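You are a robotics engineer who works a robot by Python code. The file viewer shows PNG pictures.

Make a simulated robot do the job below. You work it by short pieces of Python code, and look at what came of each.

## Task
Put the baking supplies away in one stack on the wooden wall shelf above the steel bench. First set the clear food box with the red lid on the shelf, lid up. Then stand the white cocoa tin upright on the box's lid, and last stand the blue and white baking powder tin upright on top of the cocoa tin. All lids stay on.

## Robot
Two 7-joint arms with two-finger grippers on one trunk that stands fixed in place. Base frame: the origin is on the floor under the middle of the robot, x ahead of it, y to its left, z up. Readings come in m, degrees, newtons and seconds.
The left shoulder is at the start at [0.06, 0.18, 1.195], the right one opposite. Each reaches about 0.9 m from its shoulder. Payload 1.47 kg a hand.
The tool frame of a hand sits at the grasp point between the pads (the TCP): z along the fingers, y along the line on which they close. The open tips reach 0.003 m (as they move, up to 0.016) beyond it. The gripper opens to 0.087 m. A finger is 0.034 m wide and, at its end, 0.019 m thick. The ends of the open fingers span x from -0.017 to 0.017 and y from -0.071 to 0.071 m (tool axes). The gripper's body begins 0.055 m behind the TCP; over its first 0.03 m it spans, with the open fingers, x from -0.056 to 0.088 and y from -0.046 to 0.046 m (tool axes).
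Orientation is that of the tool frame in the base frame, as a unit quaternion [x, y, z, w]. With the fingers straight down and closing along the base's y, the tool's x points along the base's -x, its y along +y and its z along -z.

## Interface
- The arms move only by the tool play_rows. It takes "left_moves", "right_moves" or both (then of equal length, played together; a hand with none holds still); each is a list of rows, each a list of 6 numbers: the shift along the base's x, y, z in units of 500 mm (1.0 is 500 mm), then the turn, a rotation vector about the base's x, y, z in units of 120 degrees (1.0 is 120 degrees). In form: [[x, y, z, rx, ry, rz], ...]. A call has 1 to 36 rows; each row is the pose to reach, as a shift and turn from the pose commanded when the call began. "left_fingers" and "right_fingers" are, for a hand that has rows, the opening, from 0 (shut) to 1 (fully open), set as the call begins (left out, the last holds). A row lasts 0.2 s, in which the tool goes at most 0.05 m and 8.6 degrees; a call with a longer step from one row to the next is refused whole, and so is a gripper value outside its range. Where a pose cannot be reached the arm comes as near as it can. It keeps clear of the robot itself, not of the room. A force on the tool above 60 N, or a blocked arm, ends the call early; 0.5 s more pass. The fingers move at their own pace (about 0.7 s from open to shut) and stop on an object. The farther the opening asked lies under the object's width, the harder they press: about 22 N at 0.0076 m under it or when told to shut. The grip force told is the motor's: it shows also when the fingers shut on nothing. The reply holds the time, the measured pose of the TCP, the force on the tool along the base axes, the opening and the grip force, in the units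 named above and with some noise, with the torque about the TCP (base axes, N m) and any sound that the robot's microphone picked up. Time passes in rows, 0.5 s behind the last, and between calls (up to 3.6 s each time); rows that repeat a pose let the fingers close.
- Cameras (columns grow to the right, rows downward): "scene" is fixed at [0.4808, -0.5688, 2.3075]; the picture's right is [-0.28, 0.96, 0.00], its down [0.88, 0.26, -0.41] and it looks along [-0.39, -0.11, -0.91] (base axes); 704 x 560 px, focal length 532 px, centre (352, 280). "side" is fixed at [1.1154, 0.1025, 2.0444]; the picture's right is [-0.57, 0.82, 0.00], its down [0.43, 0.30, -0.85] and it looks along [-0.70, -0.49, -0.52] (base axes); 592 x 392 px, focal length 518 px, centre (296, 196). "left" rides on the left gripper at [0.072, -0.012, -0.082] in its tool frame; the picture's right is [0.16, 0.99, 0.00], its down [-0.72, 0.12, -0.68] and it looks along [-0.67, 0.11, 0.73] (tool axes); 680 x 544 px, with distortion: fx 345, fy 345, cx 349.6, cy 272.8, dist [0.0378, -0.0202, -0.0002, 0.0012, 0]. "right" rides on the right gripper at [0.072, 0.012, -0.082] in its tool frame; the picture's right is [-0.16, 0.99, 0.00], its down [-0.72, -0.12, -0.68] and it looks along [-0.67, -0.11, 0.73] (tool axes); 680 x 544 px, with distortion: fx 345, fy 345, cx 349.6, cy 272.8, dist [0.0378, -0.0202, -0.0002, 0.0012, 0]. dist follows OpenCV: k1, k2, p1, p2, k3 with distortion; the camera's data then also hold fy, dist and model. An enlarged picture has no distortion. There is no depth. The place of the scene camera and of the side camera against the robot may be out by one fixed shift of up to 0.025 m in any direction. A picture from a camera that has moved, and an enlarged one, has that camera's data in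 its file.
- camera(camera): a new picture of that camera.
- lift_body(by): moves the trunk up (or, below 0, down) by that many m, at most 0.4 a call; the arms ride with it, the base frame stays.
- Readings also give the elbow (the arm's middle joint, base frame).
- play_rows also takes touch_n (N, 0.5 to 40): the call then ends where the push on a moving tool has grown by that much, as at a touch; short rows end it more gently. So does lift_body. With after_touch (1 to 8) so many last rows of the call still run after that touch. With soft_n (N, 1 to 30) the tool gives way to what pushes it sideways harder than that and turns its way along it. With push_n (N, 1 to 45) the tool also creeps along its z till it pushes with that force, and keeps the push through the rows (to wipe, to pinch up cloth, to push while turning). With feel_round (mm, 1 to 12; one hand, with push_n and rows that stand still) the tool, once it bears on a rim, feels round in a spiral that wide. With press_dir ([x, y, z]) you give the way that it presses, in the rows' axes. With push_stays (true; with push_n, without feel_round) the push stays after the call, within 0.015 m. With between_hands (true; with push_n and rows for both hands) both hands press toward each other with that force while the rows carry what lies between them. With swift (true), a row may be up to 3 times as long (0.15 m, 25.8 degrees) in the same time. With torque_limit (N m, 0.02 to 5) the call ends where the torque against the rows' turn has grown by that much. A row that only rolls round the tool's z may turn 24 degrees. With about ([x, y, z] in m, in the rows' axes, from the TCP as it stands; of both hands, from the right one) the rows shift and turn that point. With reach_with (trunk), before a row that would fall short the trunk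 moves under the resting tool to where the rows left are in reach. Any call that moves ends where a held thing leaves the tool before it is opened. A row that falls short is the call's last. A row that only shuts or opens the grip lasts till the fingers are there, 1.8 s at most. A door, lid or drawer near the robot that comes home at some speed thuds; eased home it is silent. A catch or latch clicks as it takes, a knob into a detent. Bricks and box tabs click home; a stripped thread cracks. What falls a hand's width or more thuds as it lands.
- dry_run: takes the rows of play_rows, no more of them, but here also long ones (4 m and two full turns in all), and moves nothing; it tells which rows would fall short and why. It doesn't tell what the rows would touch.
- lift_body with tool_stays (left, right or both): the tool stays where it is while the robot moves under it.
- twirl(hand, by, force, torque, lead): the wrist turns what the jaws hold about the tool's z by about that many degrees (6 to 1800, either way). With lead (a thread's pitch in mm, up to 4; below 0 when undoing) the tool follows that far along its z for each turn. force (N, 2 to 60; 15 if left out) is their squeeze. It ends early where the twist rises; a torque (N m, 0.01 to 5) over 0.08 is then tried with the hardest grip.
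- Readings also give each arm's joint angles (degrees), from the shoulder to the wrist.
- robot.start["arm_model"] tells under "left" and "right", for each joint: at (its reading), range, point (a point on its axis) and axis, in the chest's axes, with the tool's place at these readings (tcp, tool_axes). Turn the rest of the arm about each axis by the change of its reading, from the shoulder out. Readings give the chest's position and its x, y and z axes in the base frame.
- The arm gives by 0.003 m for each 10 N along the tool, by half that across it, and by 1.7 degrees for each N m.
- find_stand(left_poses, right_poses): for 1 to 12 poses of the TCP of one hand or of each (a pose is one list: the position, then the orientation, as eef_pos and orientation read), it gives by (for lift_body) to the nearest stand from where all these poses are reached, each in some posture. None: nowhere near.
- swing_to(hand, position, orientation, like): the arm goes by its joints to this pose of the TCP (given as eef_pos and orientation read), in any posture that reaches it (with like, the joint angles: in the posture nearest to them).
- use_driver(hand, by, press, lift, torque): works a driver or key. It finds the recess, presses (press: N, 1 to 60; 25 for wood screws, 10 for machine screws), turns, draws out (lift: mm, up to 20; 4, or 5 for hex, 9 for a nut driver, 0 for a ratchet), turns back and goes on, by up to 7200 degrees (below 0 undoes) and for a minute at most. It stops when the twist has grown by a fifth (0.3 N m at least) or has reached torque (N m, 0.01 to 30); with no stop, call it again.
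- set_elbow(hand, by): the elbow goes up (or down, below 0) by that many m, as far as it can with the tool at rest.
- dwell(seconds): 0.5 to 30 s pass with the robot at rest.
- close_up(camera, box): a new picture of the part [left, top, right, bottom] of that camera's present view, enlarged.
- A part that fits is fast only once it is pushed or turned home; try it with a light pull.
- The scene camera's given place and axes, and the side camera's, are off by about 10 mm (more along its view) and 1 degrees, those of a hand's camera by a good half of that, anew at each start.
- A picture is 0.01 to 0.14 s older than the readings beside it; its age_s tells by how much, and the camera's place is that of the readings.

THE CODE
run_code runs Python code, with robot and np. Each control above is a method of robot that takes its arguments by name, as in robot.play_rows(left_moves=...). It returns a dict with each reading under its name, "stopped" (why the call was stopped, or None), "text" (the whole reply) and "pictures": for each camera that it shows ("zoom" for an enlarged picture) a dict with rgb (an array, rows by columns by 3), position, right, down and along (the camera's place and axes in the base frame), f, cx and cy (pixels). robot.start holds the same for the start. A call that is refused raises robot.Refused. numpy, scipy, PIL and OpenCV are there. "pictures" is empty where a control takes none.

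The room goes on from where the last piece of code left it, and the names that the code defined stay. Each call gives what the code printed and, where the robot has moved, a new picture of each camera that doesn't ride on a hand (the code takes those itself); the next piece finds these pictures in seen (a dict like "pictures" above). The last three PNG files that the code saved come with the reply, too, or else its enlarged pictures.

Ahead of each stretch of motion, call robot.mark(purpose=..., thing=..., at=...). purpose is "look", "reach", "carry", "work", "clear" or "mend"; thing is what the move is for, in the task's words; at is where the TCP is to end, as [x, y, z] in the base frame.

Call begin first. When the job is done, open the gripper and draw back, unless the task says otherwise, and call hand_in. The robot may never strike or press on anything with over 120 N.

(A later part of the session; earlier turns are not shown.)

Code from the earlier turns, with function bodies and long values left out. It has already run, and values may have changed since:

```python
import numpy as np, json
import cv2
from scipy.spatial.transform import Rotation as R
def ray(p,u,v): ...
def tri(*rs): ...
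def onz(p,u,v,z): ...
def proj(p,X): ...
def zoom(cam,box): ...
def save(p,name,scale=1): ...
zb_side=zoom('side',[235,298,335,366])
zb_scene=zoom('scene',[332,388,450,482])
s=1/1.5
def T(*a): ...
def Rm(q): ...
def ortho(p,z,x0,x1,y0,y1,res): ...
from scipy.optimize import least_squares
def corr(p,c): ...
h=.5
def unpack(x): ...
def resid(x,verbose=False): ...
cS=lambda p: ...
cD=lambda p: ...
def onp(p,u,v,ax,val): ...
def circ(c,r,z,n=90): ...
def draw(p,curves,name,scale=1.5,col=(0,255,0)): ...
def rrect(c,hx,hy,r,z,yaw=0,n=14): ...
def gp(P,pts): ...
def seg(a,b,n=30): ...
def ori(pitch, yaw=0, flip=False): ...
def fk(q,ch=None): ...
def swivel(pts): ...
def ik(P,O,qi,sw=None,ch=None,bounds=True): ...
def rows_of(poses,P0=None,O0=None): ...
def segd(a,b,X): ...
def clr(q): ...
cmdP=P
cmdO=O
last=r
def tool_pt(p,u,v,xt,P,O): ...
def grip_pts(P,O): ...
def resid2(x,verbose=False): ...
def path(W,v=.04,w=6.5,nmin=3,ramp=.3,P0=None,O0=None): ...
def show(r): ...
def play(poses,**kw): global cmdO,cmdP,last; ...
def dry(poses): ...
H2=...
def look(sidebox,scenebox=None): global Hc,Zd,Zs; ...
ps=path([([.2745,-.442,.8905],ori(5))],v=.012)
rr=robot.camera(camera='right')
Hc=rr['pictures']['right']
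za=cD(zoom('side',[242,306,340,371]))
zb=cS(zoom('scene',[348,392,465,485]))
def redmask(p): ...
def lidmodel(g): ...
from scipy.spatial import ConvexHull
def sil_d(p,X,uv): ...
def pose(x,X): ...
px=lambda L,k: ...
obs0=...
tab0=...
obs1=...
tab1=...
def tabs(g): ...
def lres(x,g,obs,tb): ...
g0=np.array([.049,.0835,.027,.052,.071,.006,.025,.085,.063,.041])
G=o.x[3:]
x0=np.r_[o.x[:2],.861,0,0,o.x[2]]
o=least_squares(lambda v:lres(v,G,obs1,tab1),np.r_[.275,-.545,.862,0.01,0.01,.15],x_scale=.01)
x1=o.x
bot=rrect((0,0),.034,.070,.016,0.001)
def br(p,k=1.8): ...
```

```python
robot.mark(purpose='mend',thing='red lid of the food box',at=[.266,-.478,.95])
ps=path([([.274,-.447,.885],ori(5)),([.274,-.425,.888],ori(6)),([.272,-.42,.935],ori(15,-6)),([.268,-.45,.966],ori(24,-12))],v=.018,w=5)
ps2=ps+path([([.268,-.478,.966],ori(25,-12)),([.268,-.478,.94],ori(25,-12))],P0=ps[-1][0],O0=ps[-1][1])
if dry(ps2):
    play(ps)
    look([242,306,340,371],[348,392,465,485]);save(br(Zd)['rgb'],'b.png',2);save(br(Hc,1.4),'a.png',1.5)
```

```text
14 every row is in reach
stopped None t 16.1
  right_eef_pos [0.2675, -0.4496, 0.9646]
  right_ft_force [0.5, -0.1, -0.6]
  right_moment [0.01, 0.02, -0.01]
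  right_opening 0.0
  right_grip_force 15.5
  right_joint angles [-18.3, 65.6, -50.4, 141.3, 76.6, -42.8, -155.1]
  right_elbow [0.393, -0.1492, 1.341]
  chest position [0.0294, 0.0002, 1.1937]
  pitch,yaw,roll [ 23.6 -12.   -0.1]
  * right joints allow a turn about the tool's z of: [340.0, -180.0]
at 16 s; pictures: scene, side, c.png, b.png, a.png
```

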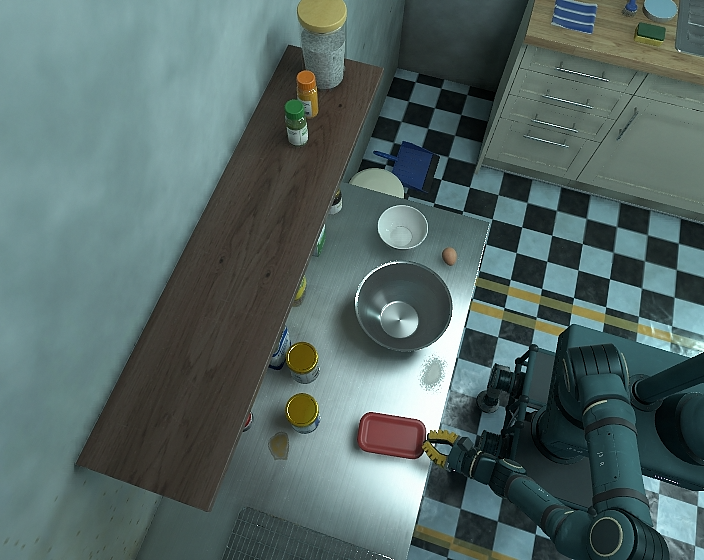

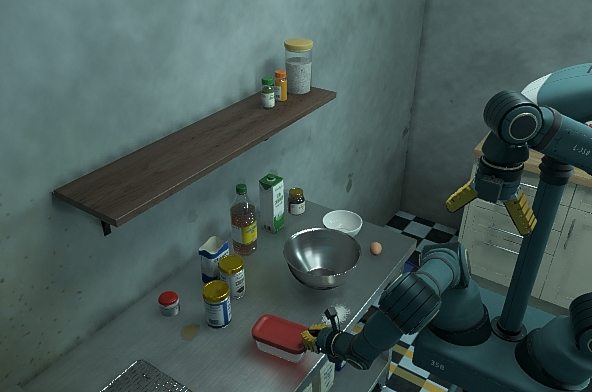

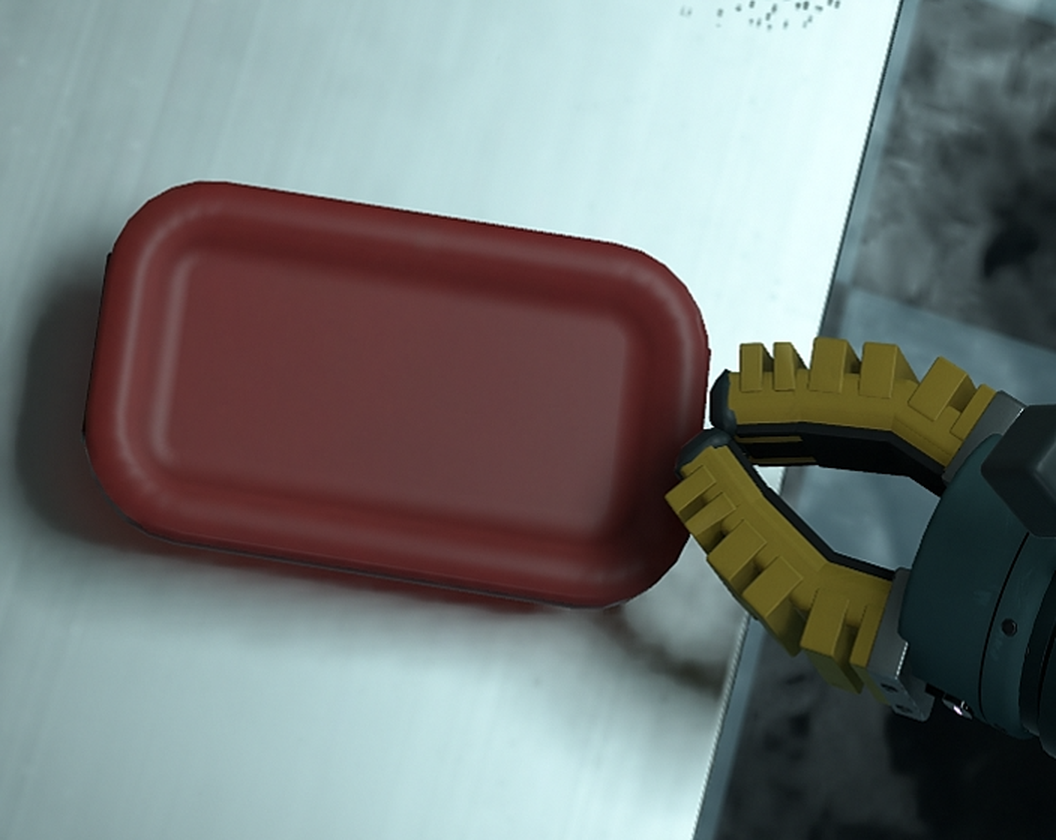

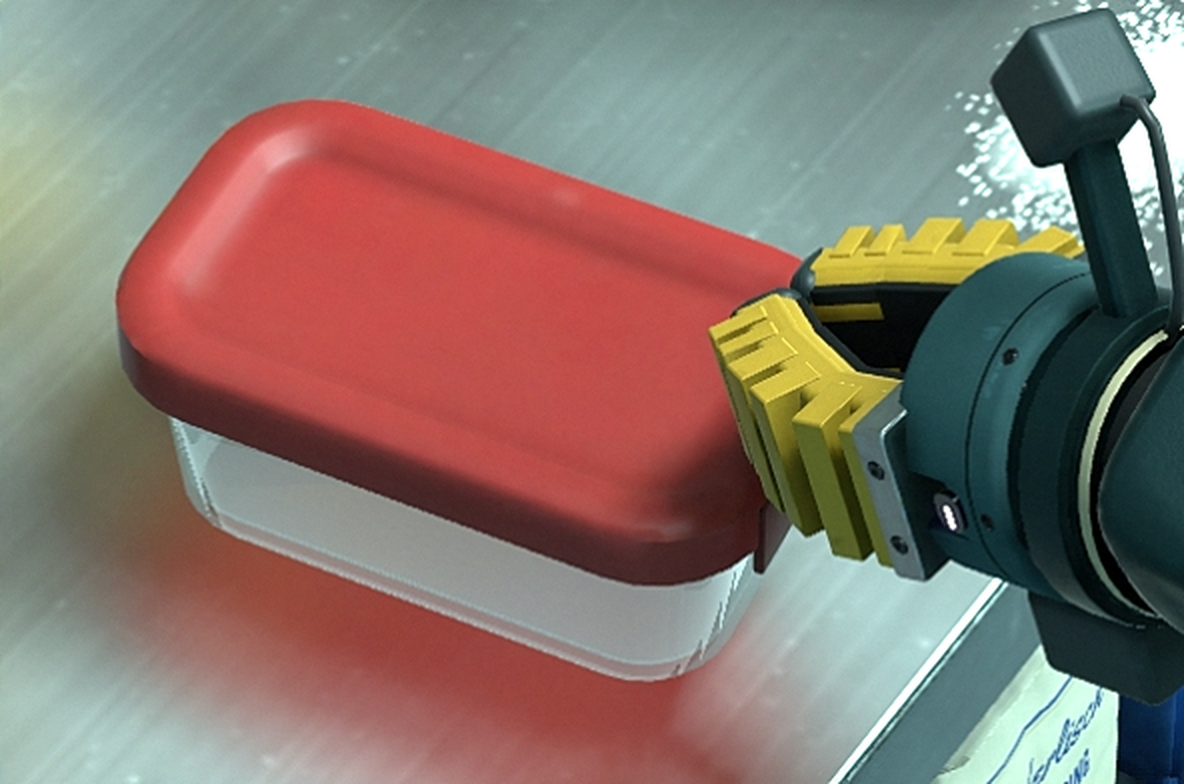

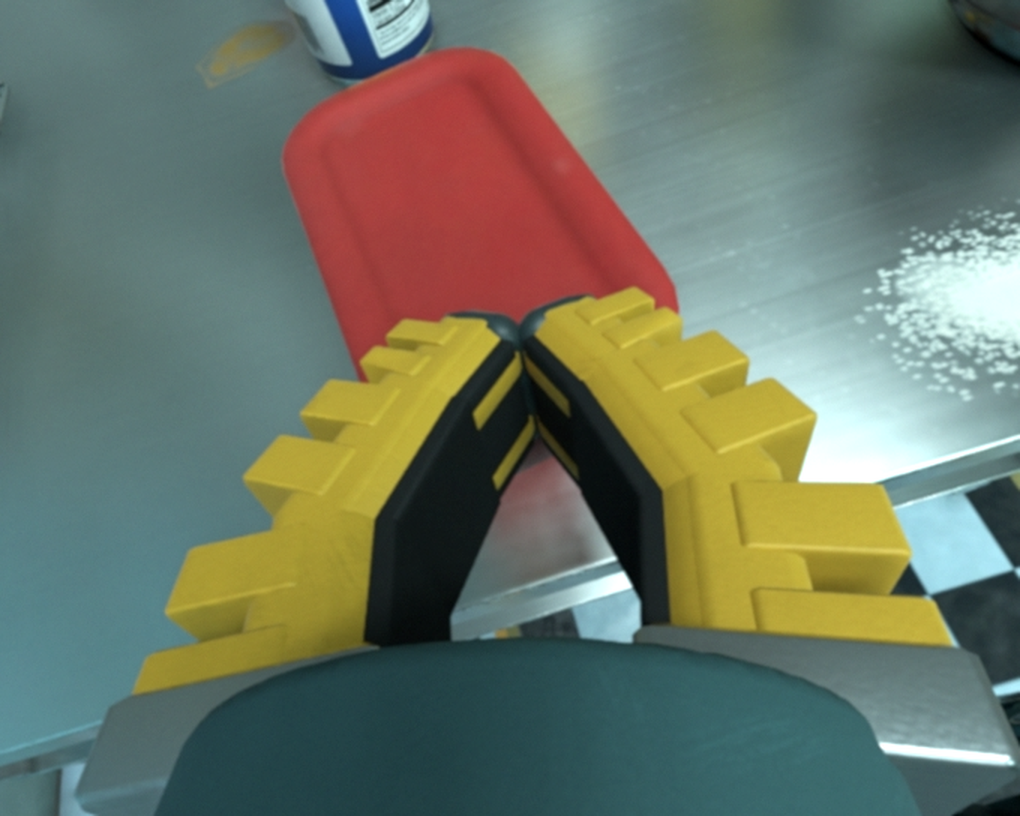

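```python
ps=path([([.267,-.474,.964],ori(25,-12)),([.266,-.483,.955],ori(25,-12))],v=.018)
play(ps)
r=play([(cmdP,cmdO)]*8,push_n=25,press_dir=[0,0,-1])
Zd=cD(zoom('side',[242,306,340,371]));save(br(Zd)['rgb'],'b.png',2)
```

```text
stopped None t 17.2
  right_eef_pos [0.2659, -0.4842, 0.954]
  right_ft_force [0.2, 0.1, -0.6]
  right_moment [0.01, -0.01, -0.01]
  right_opening 0.0
  right_grip_force 14.9
  right_joint angles [-12.7, 65.8, -52.5, 138.6, 68.9, -41.7, -152.4]
  right_elbow [0.397, -0.18, 1.33]
  chest position [0.0294, 0.0002, 1.1937]
  pitch,yaw,roll [ 24.9 -12.   -0.1]
  * right joints allow a turn about the tool's z of: [350.0, -170.0]
stopped None t 19.0
  right_eef_pos [0.2654, -0.4822, 0.9433]
  right_ft_force [1.5, -0.8, 24.4]
  right_moment [-0.03, 0.19, 0.03]
  right_opening 0.0
  right_grip_force 16.2
  right_joint angles [-11.7, 68.1, -51.3, 137.3, 69.6, -42.2, -151.2]
  right_elbow [0.4066, -0.1788, 1.3137]
  chest position [0.0305, 0.0006, 1.194]
  pitch,yaw,roll [ 24.1 -11.9  -0.1]
  * right joints allow a turn about the tool's z of: [360.0, -170.0]
at 19 s; pictures: scene, side, b.png
```

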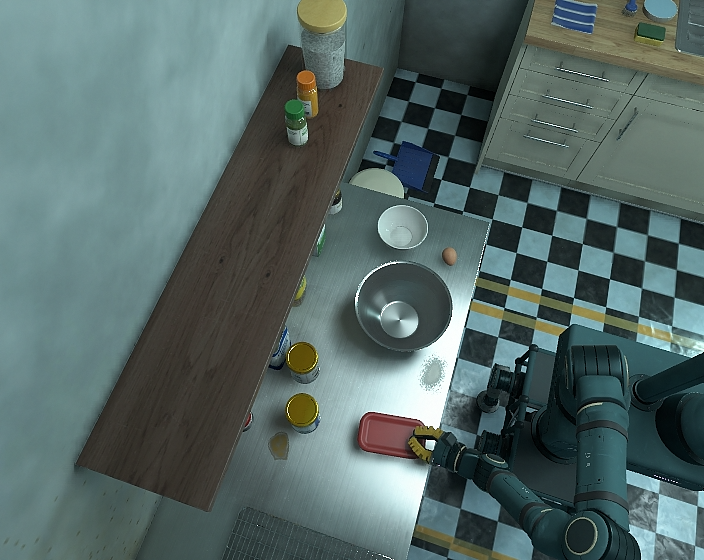

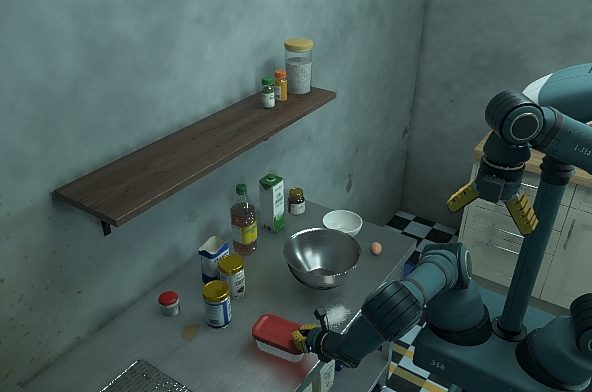

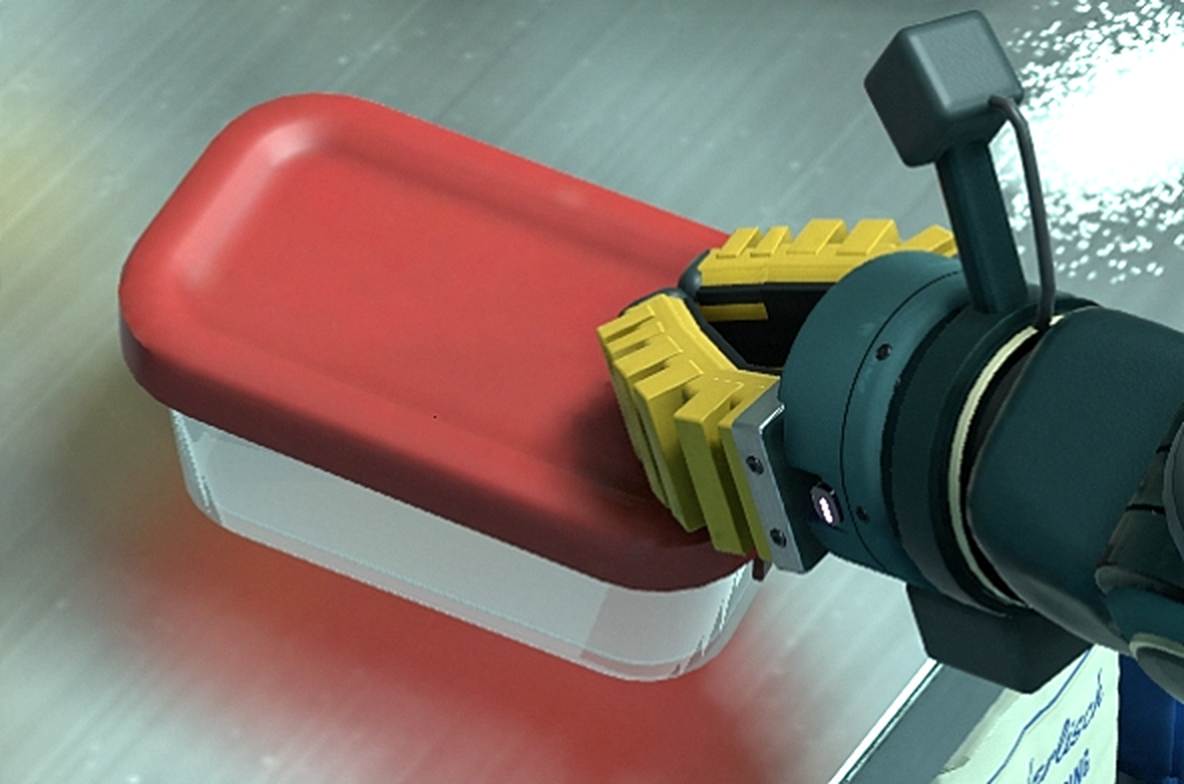

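```python
print(last['text'])
Zd=cD(zoom('side',[242,306,340,371]));save(br(Zd)['rgb'],'a.png',2)
Hc=robot.camera(camera='right')['pictures']['right']
CAMT=np.array([0.0729,0.0115,-0.082])
print('tcp from cam',Hc['position']-cmdO.apply(CAMT))
print(robot.dry_run(right_moves=rows_of([([.268,-.50,.963],ori(28,-12)),([.2745,-.539,.957],ori(32,-12)),([.2745,-.539,.94],ori(32,-12))]))['text'])
```

```text
clock: 19.0
left_eef_pos: [0.3164, -0.0558, 1.5303]
left_orientation: [0.0, 1.0, -0.001, 0.0]
left_ft_force: [-0.6, -0.1, 0.1]
left_mean force: [-0.09, -0.11, 0.03]
left_moment: [-0.02, -0.01, 0.02]
left_opening: 0.0868
left_grip_force: 0.1
left_joint angles: [-68.2, 18.8, -15.9, 64.2, -7.6, 113.6, 50.3]
left_elbow: [0.1242, 0.1677, 1.5524]
right_eef_pos: [0.2654, -0.4822, 0.9433]
right_orientation: [-0.528, 0.653, -0.343, -0.422]
right_ft_force: [1.5, -0.8, 24.4]
right_mean force: [1.23, -0.96, 17.56]
right_moment: [-0.03, 0.19, 0.03]
right_opening: 0.0
right_grip_force: 16.2
right_joint angles: [-11.7, 68.1, -51.3, 137.3, 69.6, -42.2, -151.2]
right_elbow: [0.4066, -0.1788, 1.3137]
right joints allow a turn about the tool's z of: [360.0, -170.0]
trunk travel left (down, up): [-0.194, 0.036]
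chest position: [0.0305, 0.0006, 1.194]
chest axes: [[1.0, 0.0, 0.0005], [0.0, 1.0, -0.0011], [-0.0005, 0.0011, 1.0]]
tcp from cam [ 0.2656 -0.482   0.9418]
every row is in reach
at 19 s; pictures: scene, side, a.png
```

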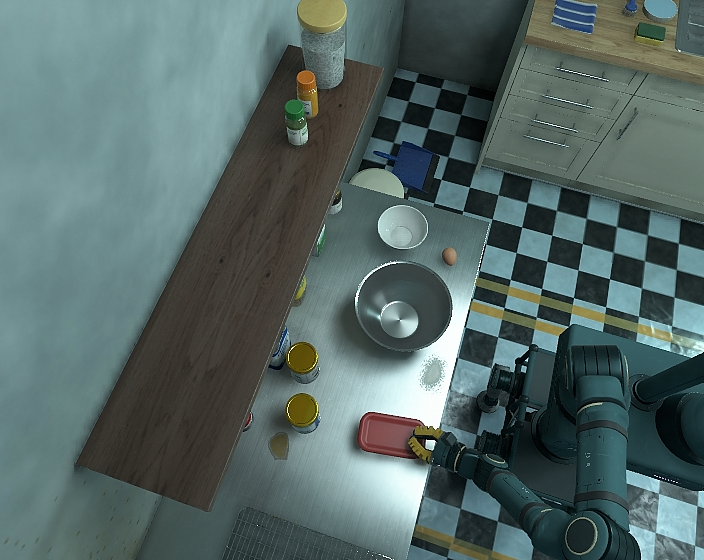

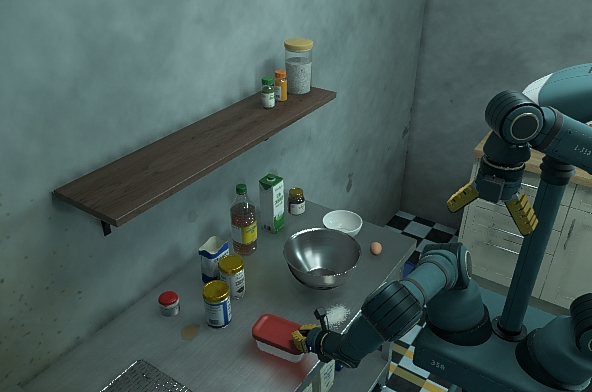

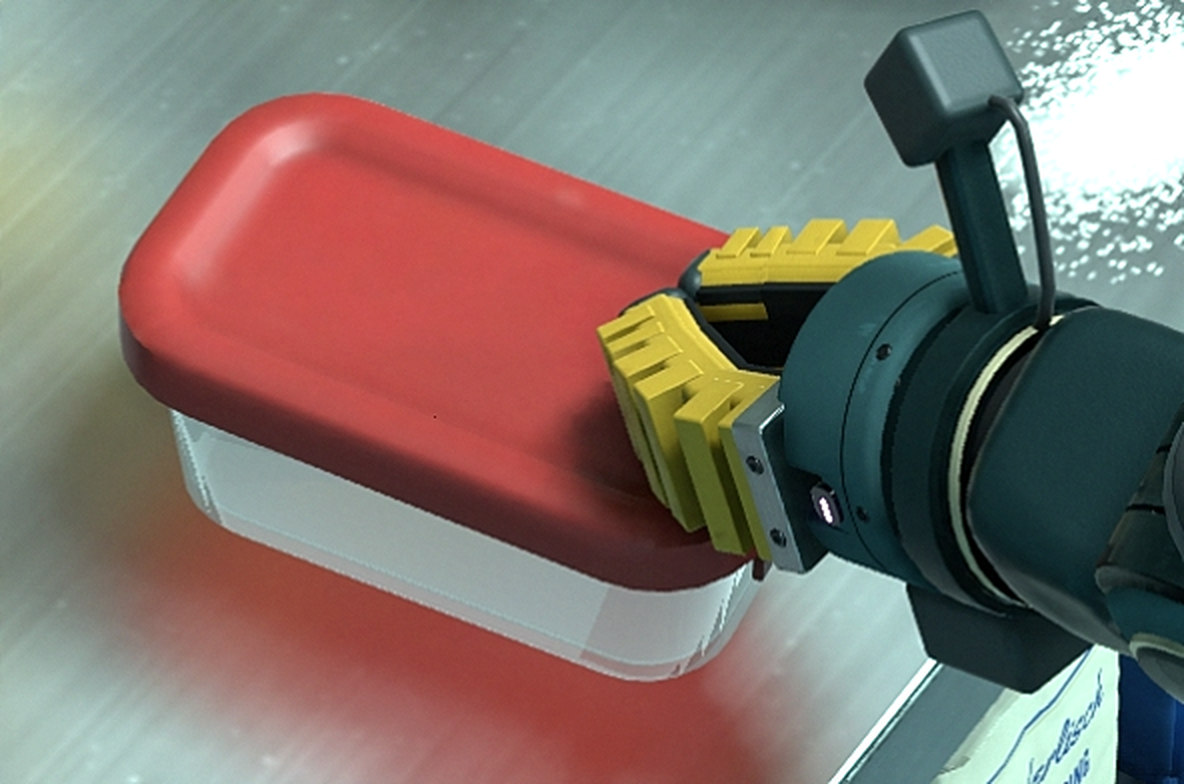

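```python
cmdP=np.array([.266,-.483,.940])
robot.mark(purpose='mend',thing='red lid of the food box',at=[.2745,-.539,.945])
ps=path([([.2665,-.486,.957],ori(26,-12)),([.270,-.51,.962],ori(29,-12)),([.2745,-.539,.955],ori(32,-12))],v=.02)
play(ps)
look([242,306,340,371],[348,392,465,485]);save(br(Zd)['rgb'],'b.png',2);save(br(Hc,1.4),'a.png',1.5)
```

```text
stopped None t 20.9
  right_eef_pos [0.2727, -0.5377, 0.9518]
  right_ft_force [-0.1, 0.1, 0.2]
  right_moment [0.01, -0.01, 0.02]
  right_opening 0.0
  right_grip_force 15.6
  right_joint angles [-5.2, 59.2, -56.5, 133.2, 57.4, -34.9, -155.2]
  right_elbow [0.3858, -0.2412, 1.3534]
  chest position [0.0301, 0.0006, 1.1937]
  pitch,yaw,roll [ 31.9 -12.4   0.2]
  * right joints allow a turn about the tool's z of: [360.0, -160.0]
at 21 s; pictures: scene, side, c.png, b.png, a.png
```

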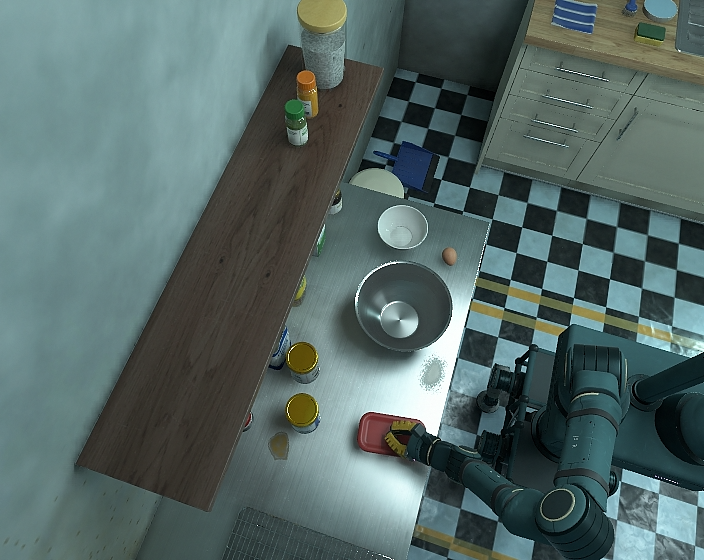

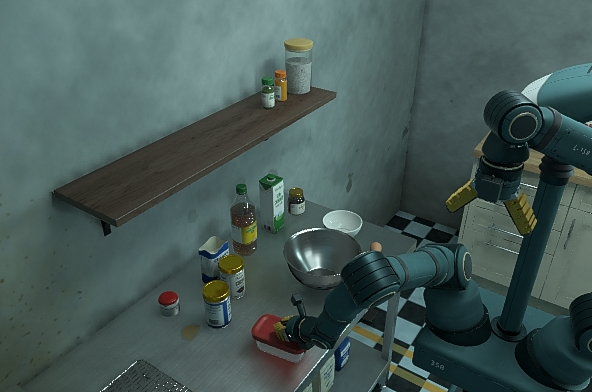

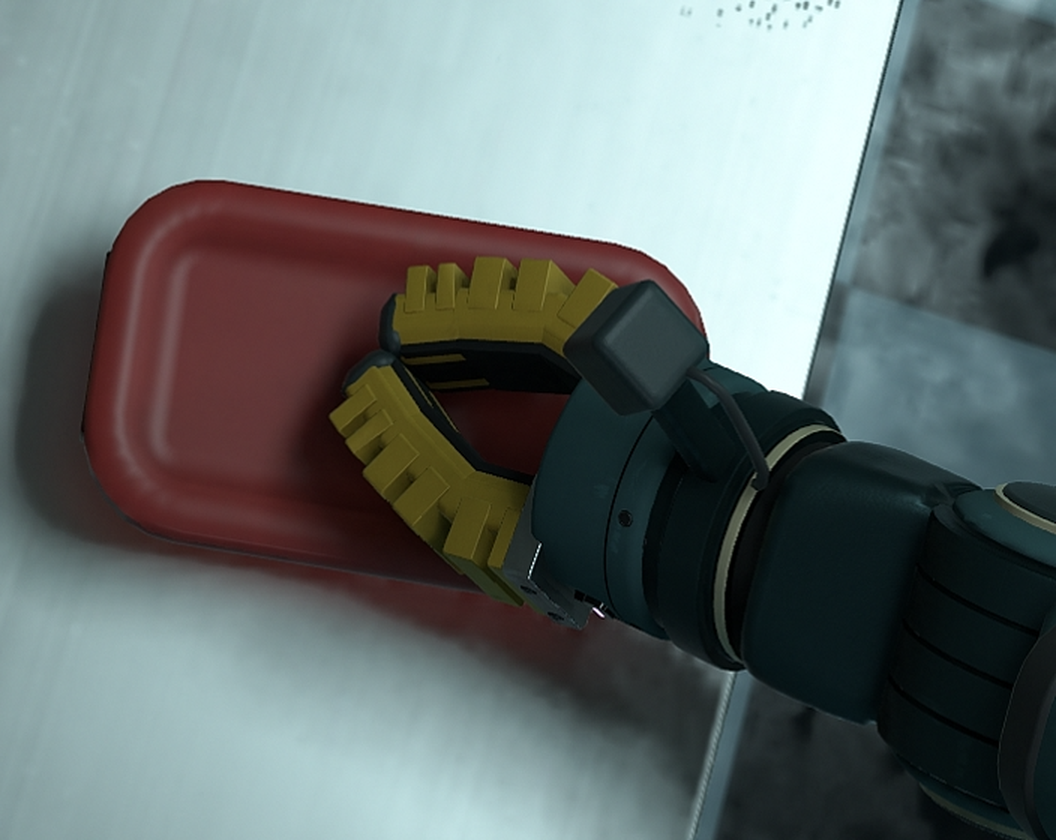

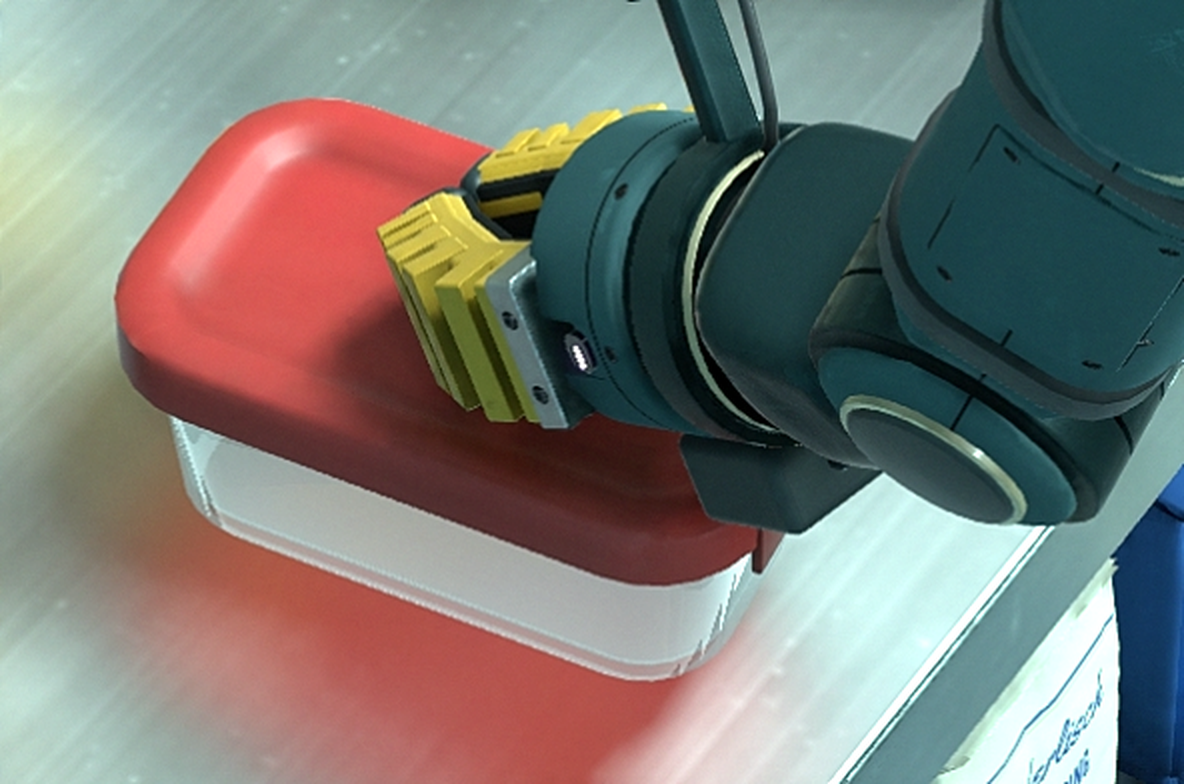

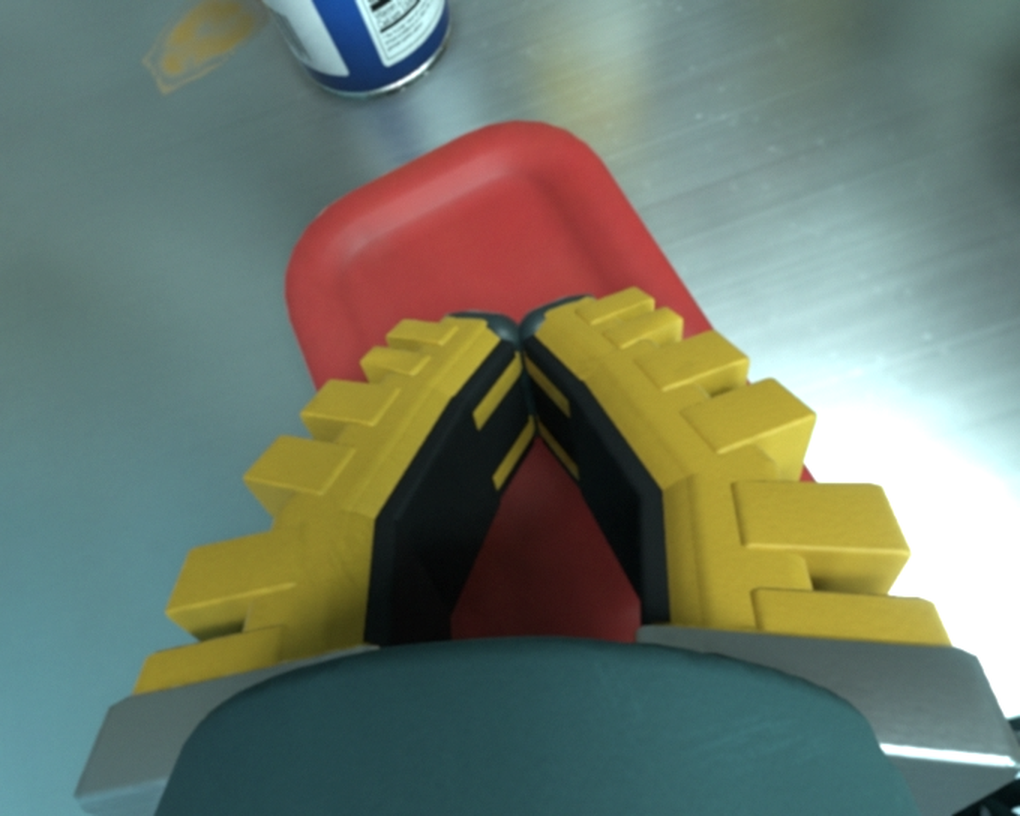

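```python
Zd_before=Zd
cmdP=np.array([.2733,-.538,.952])
tp=cmdP+[.002,-.002,0]
r=play([(tp,cmdO)]*10,push_n=35,press_dir=[0,0,-1])
Zd=cD(zoom('side',[242,306,340,371]));save(br(Zd)['rgb'],'b.png',2)
```

```text
stopped None t 23.0
  right_eef_pos [0.2754, -0.5412, 0.9413]
  right_ft_force [-1.0, -2.3, 34.2]
  right_moment [-0.11, 0.02, 0.04]
  right_opening 0.0
  right_grip_force 16.9
  right_joint angles [-4.1, 61.7, -55.5, 131.6, 58.1, -35.5, -153.8]
  right_elbow [0.3916, -0.2396, 1.3374]
  chest position [0.0294, 0.0022, 1.1926]
  pitch,yaw,roll [ 30.8 -12.   -0.3]
  * right joints allow a turn about the tool's z of: [360.0, -160.0]
  * heard: snap
at 23 s; pictures: scene, side, b.png
```

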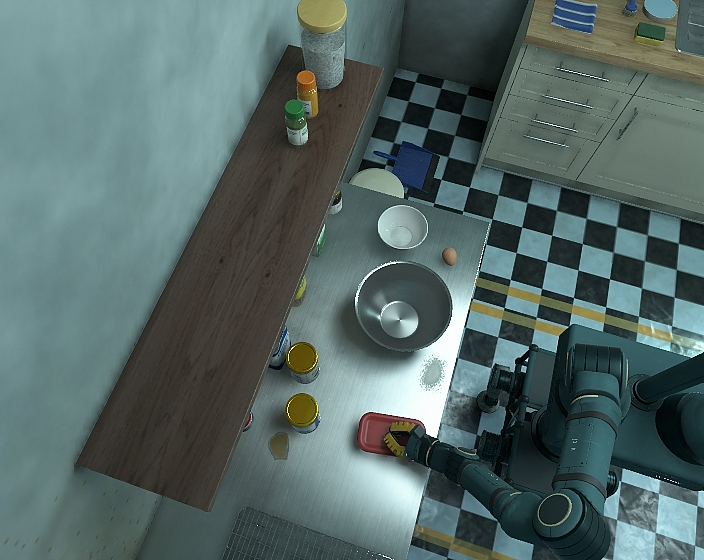

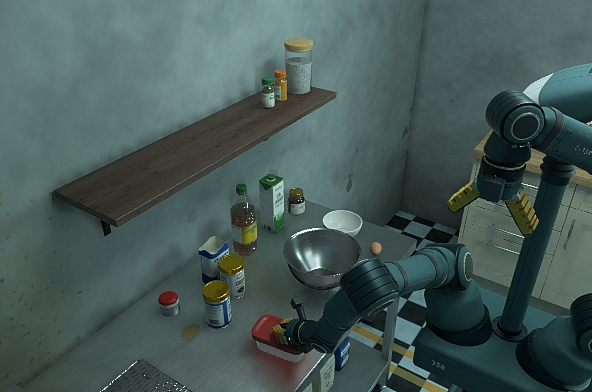

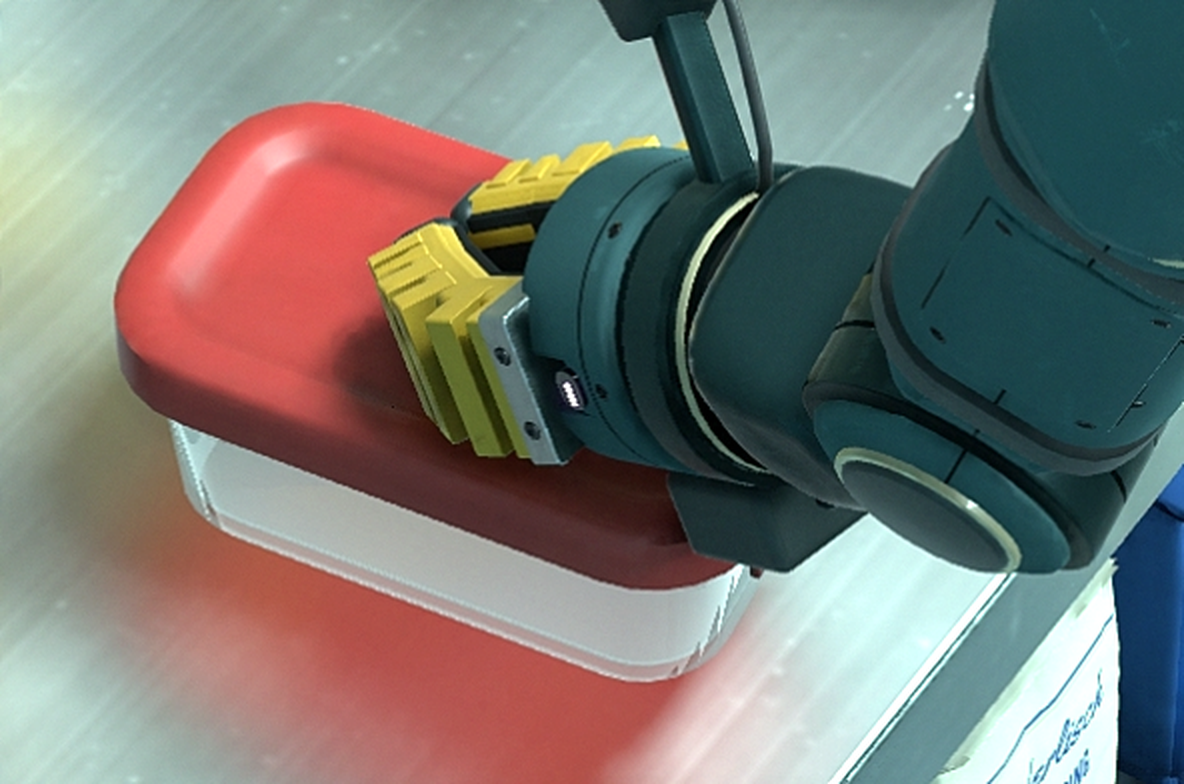

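```python
cmdP=np.array([.2753,-.540,.9365])
for dx in(0,.03):
    W=[([.2753+dx,-.503,.942],cmdO),([.275+dx,-.47,.965],ori(25,-10)),([.265+dx,-.395,.945],ori(12,0)),([.255+dx,-.395,.885],ori(-3,9)),([.2645+dx,-.452,.885],ori(-5,9.4)),([.2645+dx,-.452,.89],ori(-17,9.4)),([.30,-.50,1.0],ori(-17,5)),([.33,-.62,1.15],ori(-17)),([.3,-.63,1.42],ori(-17)),([.18,-.84,1.41],ori(-17))]
    print(robot.dry_run(right_moves=rows_of(W))['text'])
```

```text
every row is in reach
every row is in reach
at 23 s; pictures: scene, side
```

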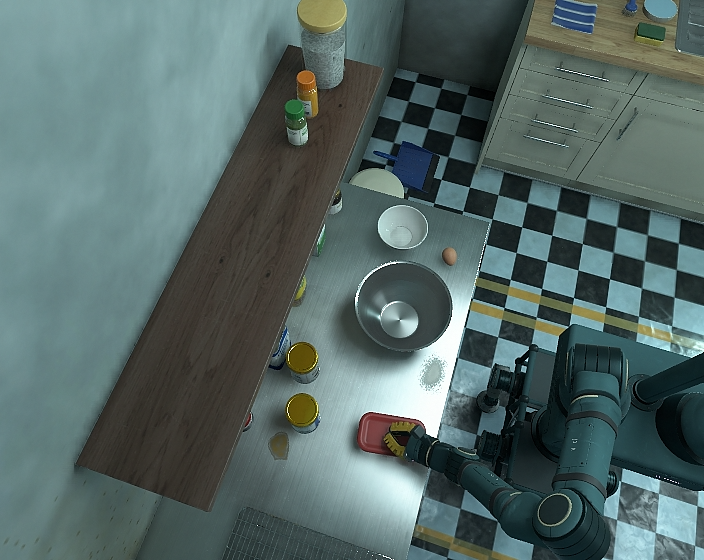

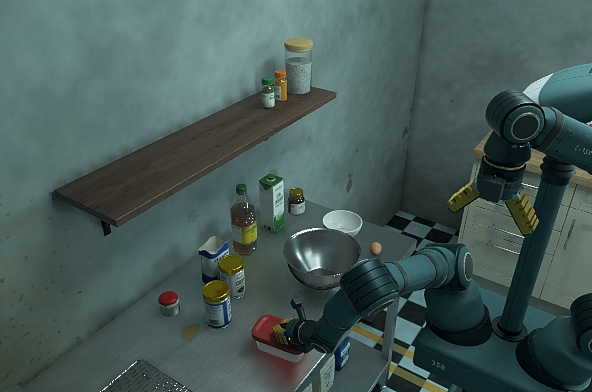

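```python
robot.mark(purpose='mend',thing='clear food box with the red lid',at=[.2753,-.502,.943])
ps=[(cmdP,cmdO)]*4+path([(cmdP+[0,.038,0],cmdO)],v=.008)
r=play(ps,push_n=5,press_dir=[0,0,-1])
look([250,312,360,385],[355,392,485,496]);save(br(Zd)['rgb'],'b.png',2);save(br(Hc,1.4),'a.png',1.5)
```

```text
stopped None t 25.9
  right_eef_pos [0.2764, -0.5019, 0.9441]
  right_ft_force [-0.2, -2.6, 6.6]
  right_moment [-0.1, -0.03, -0.02]
  right_opening 0.0
  right_grip_force 16.5
  right_joint angles [-9.5, 62.3, -54.6, 135.7, 61.9, -35.4, -153.0]
  right_elbow [0.3932, -0.2086, 1.3413]
  chest position [0.0299, -0.0002, 1.194]
  pitch,yaw,roll [ 31.5 -12.2  -0. ]
  * right joints allow a turn about the tool's z of: [350.0, -170.0]
at 26 s; pictures: scene, side, c.png, b.png, a.png
```

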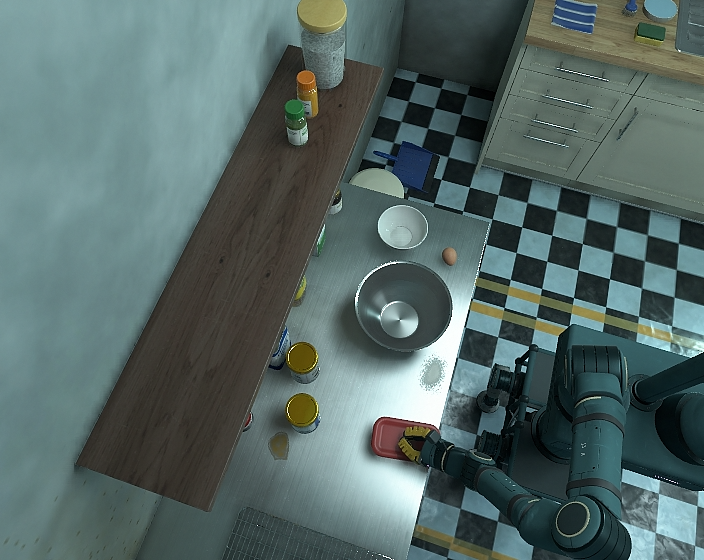

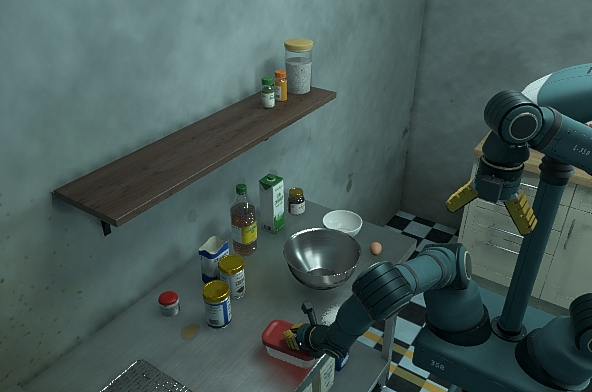

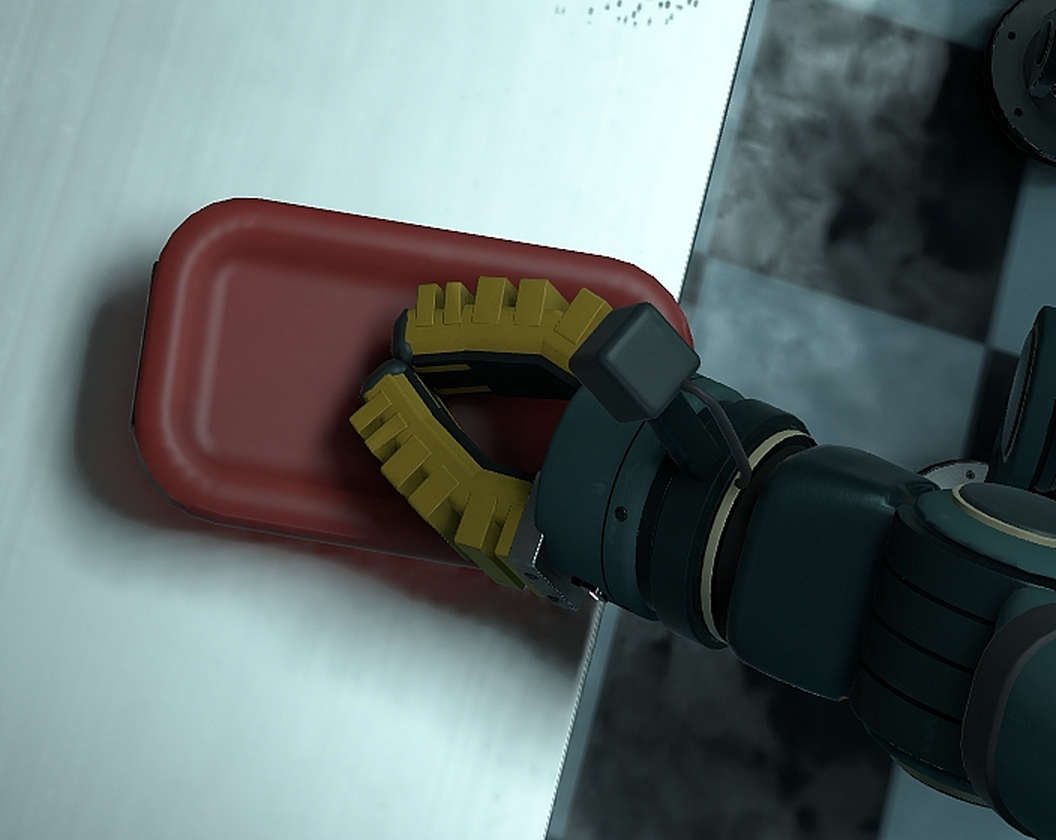

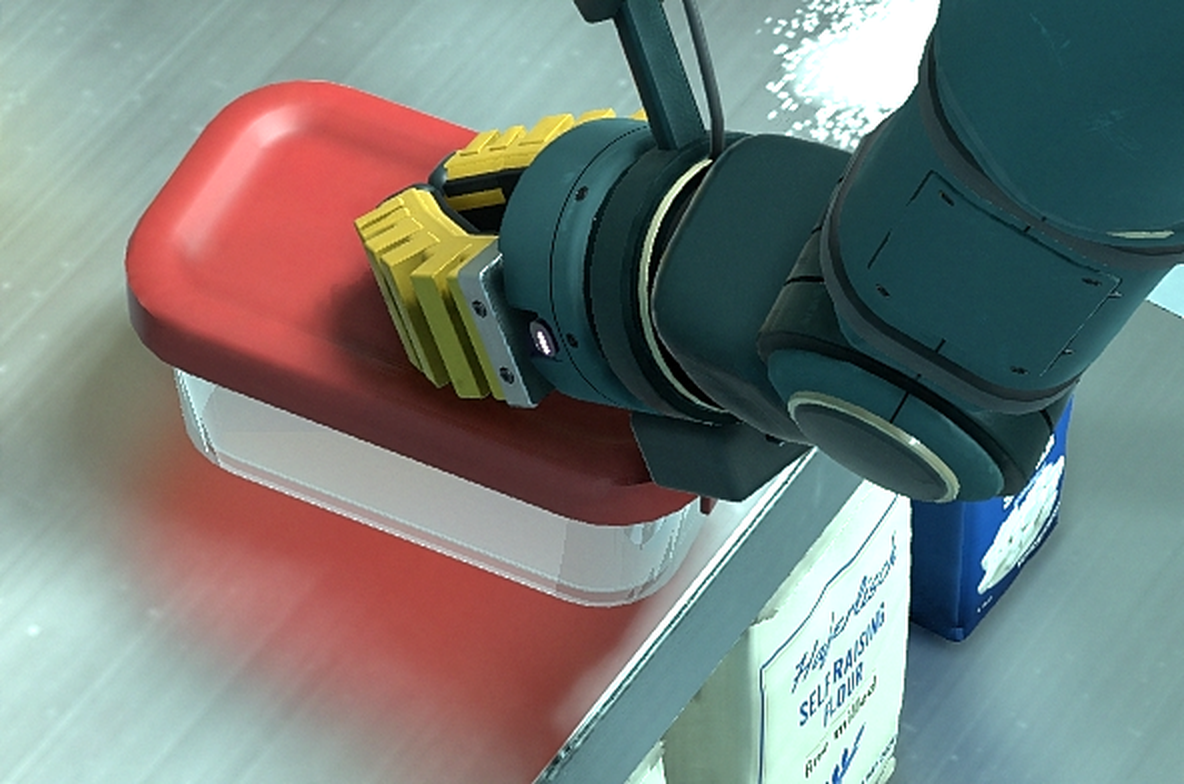

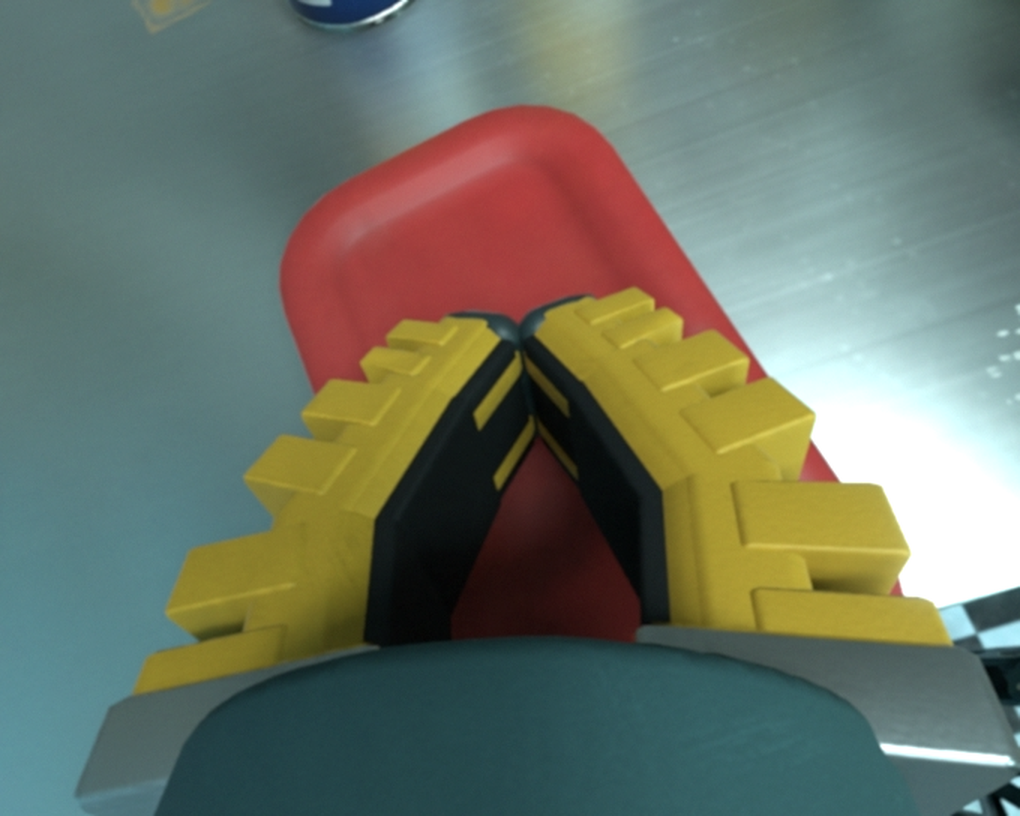

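```python
obs2=[(Zs,px([(255,198),(440,228),(615,258),(675,298),(470,566),(340,541),(205,518),(147,470),(180,222)],s)),
      (Zd,px([(350,86),(470,130),(185,369),(380,441),(575,519),(625,525),(680,510),(135,328),(126,265),(145,215),(195,150),(240,103),(300,80)],h))]
tab2=[(Zs,px([(155,264),(132,425)],s),[5,4])]
def fitflat(obs,tb,x,z=.861):
    o=least_squares(lambda v:lres(np.r_[v[:2],z,0,0,v[2]],G,obs,tb),x,x_scale=.01);print('box',o.x[:2],np.degrees(o.x[2]),o.fun.std());return np.r_[o.x[:2],z,0,0,o.x[2]]
x2=fitflat(obs2,tab2,[.274,-.505,.15]); xx=fitflat(obs0[:2],tab0[1:],[.274,-.55,0.01])
draw(br(Zd),[pose(x2,bot),pose(x2,rrect((0,0),*G[:4]))],'d.png',2,(0,0,255))
yw=np.degrees(x2[5])
cmdP=np.array([.2757,-.502,.9432])
pg=pose(x2,[0,.105,.024])
robot.mark(purpose='reach',thing='clear food box with the red lid',at=pose(x2,[0,.055,.024]).tolist())
ps=path([([.275,-.497,.962],ori(30,-11)),([.270,-.455,.968],ori(22,-7))],v=.025)
ps2=path([([.264,-.405,.95],ori(13,0)),([.260,-.392,.91],ori(2,6)),(pg,ori(-6,yw))],v=.02,w=5,P0=ps[-1][0],O0=ps[-1][1])
if dry(ps+ps2):
    play(ps);play(ps2,right_fingers=1.0)
    Hc=robot.camera(camera='right')['pictures']['right'];save(br(Hc,1.4),'a.png',1.5)
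    Zs=cS(zoom('scene',[360,392,490,496]));save(Zs,'c.png',1.5)
```

```text
box [ 0.2745 -0.507 ] 8.519862323217529 0.8944344357682757
box [ 0.275  -0.5491] -0.22322160361299875 0.8768225246098544
17 every row is in reach
stopped None t 27.2
  right_eef_pos [0.2711, -0.4561, 0.9682]
  right_ft_force [0.8, -0.1, 0.5]
  right_moment [-0.04, -0.01, -0.01]
  right_opening 0.0
  right_grip_force 15.4
  right_joint angles [-18.6, 68.1, -51.5, 142.5, 69.4, -45.1, -149.5]
  right_elbow [0.3984, -0.1401, 1.3287]
  chest position [0.0302, -0.0002, 1.1945]
  pitch,yaw,roll [21.8 -7.3  0.1]
  * right joints allow a turn about the tool's z of: [340.0, -160.0]
stopped None t 29.9
  right_eef_pos [0.2598, -0.4051, 0.8852]
  right_ft_force [0.1, -0.4, 0.3]
  right_moment [-0.04, 0.01, -0.02]
  right_opening 0.0866
  right_grip_force 0.1
  right_joint angles [-20.7, 105.7, -37.5, 128.3, 94.7, -68.4, -138.1]
  right_elbow [0.3889, -0.0411, 1.1079]
  chest position [0.0301, -0.0004, 1.1945]
  pitch,yaw,roll [-6.1  8.6 -0.2]
  * right joints allow a turn about the tool's z of: [310.0, -30.0]
at 30 s; pictures: scene, side, d.png, a.png, c.png
```

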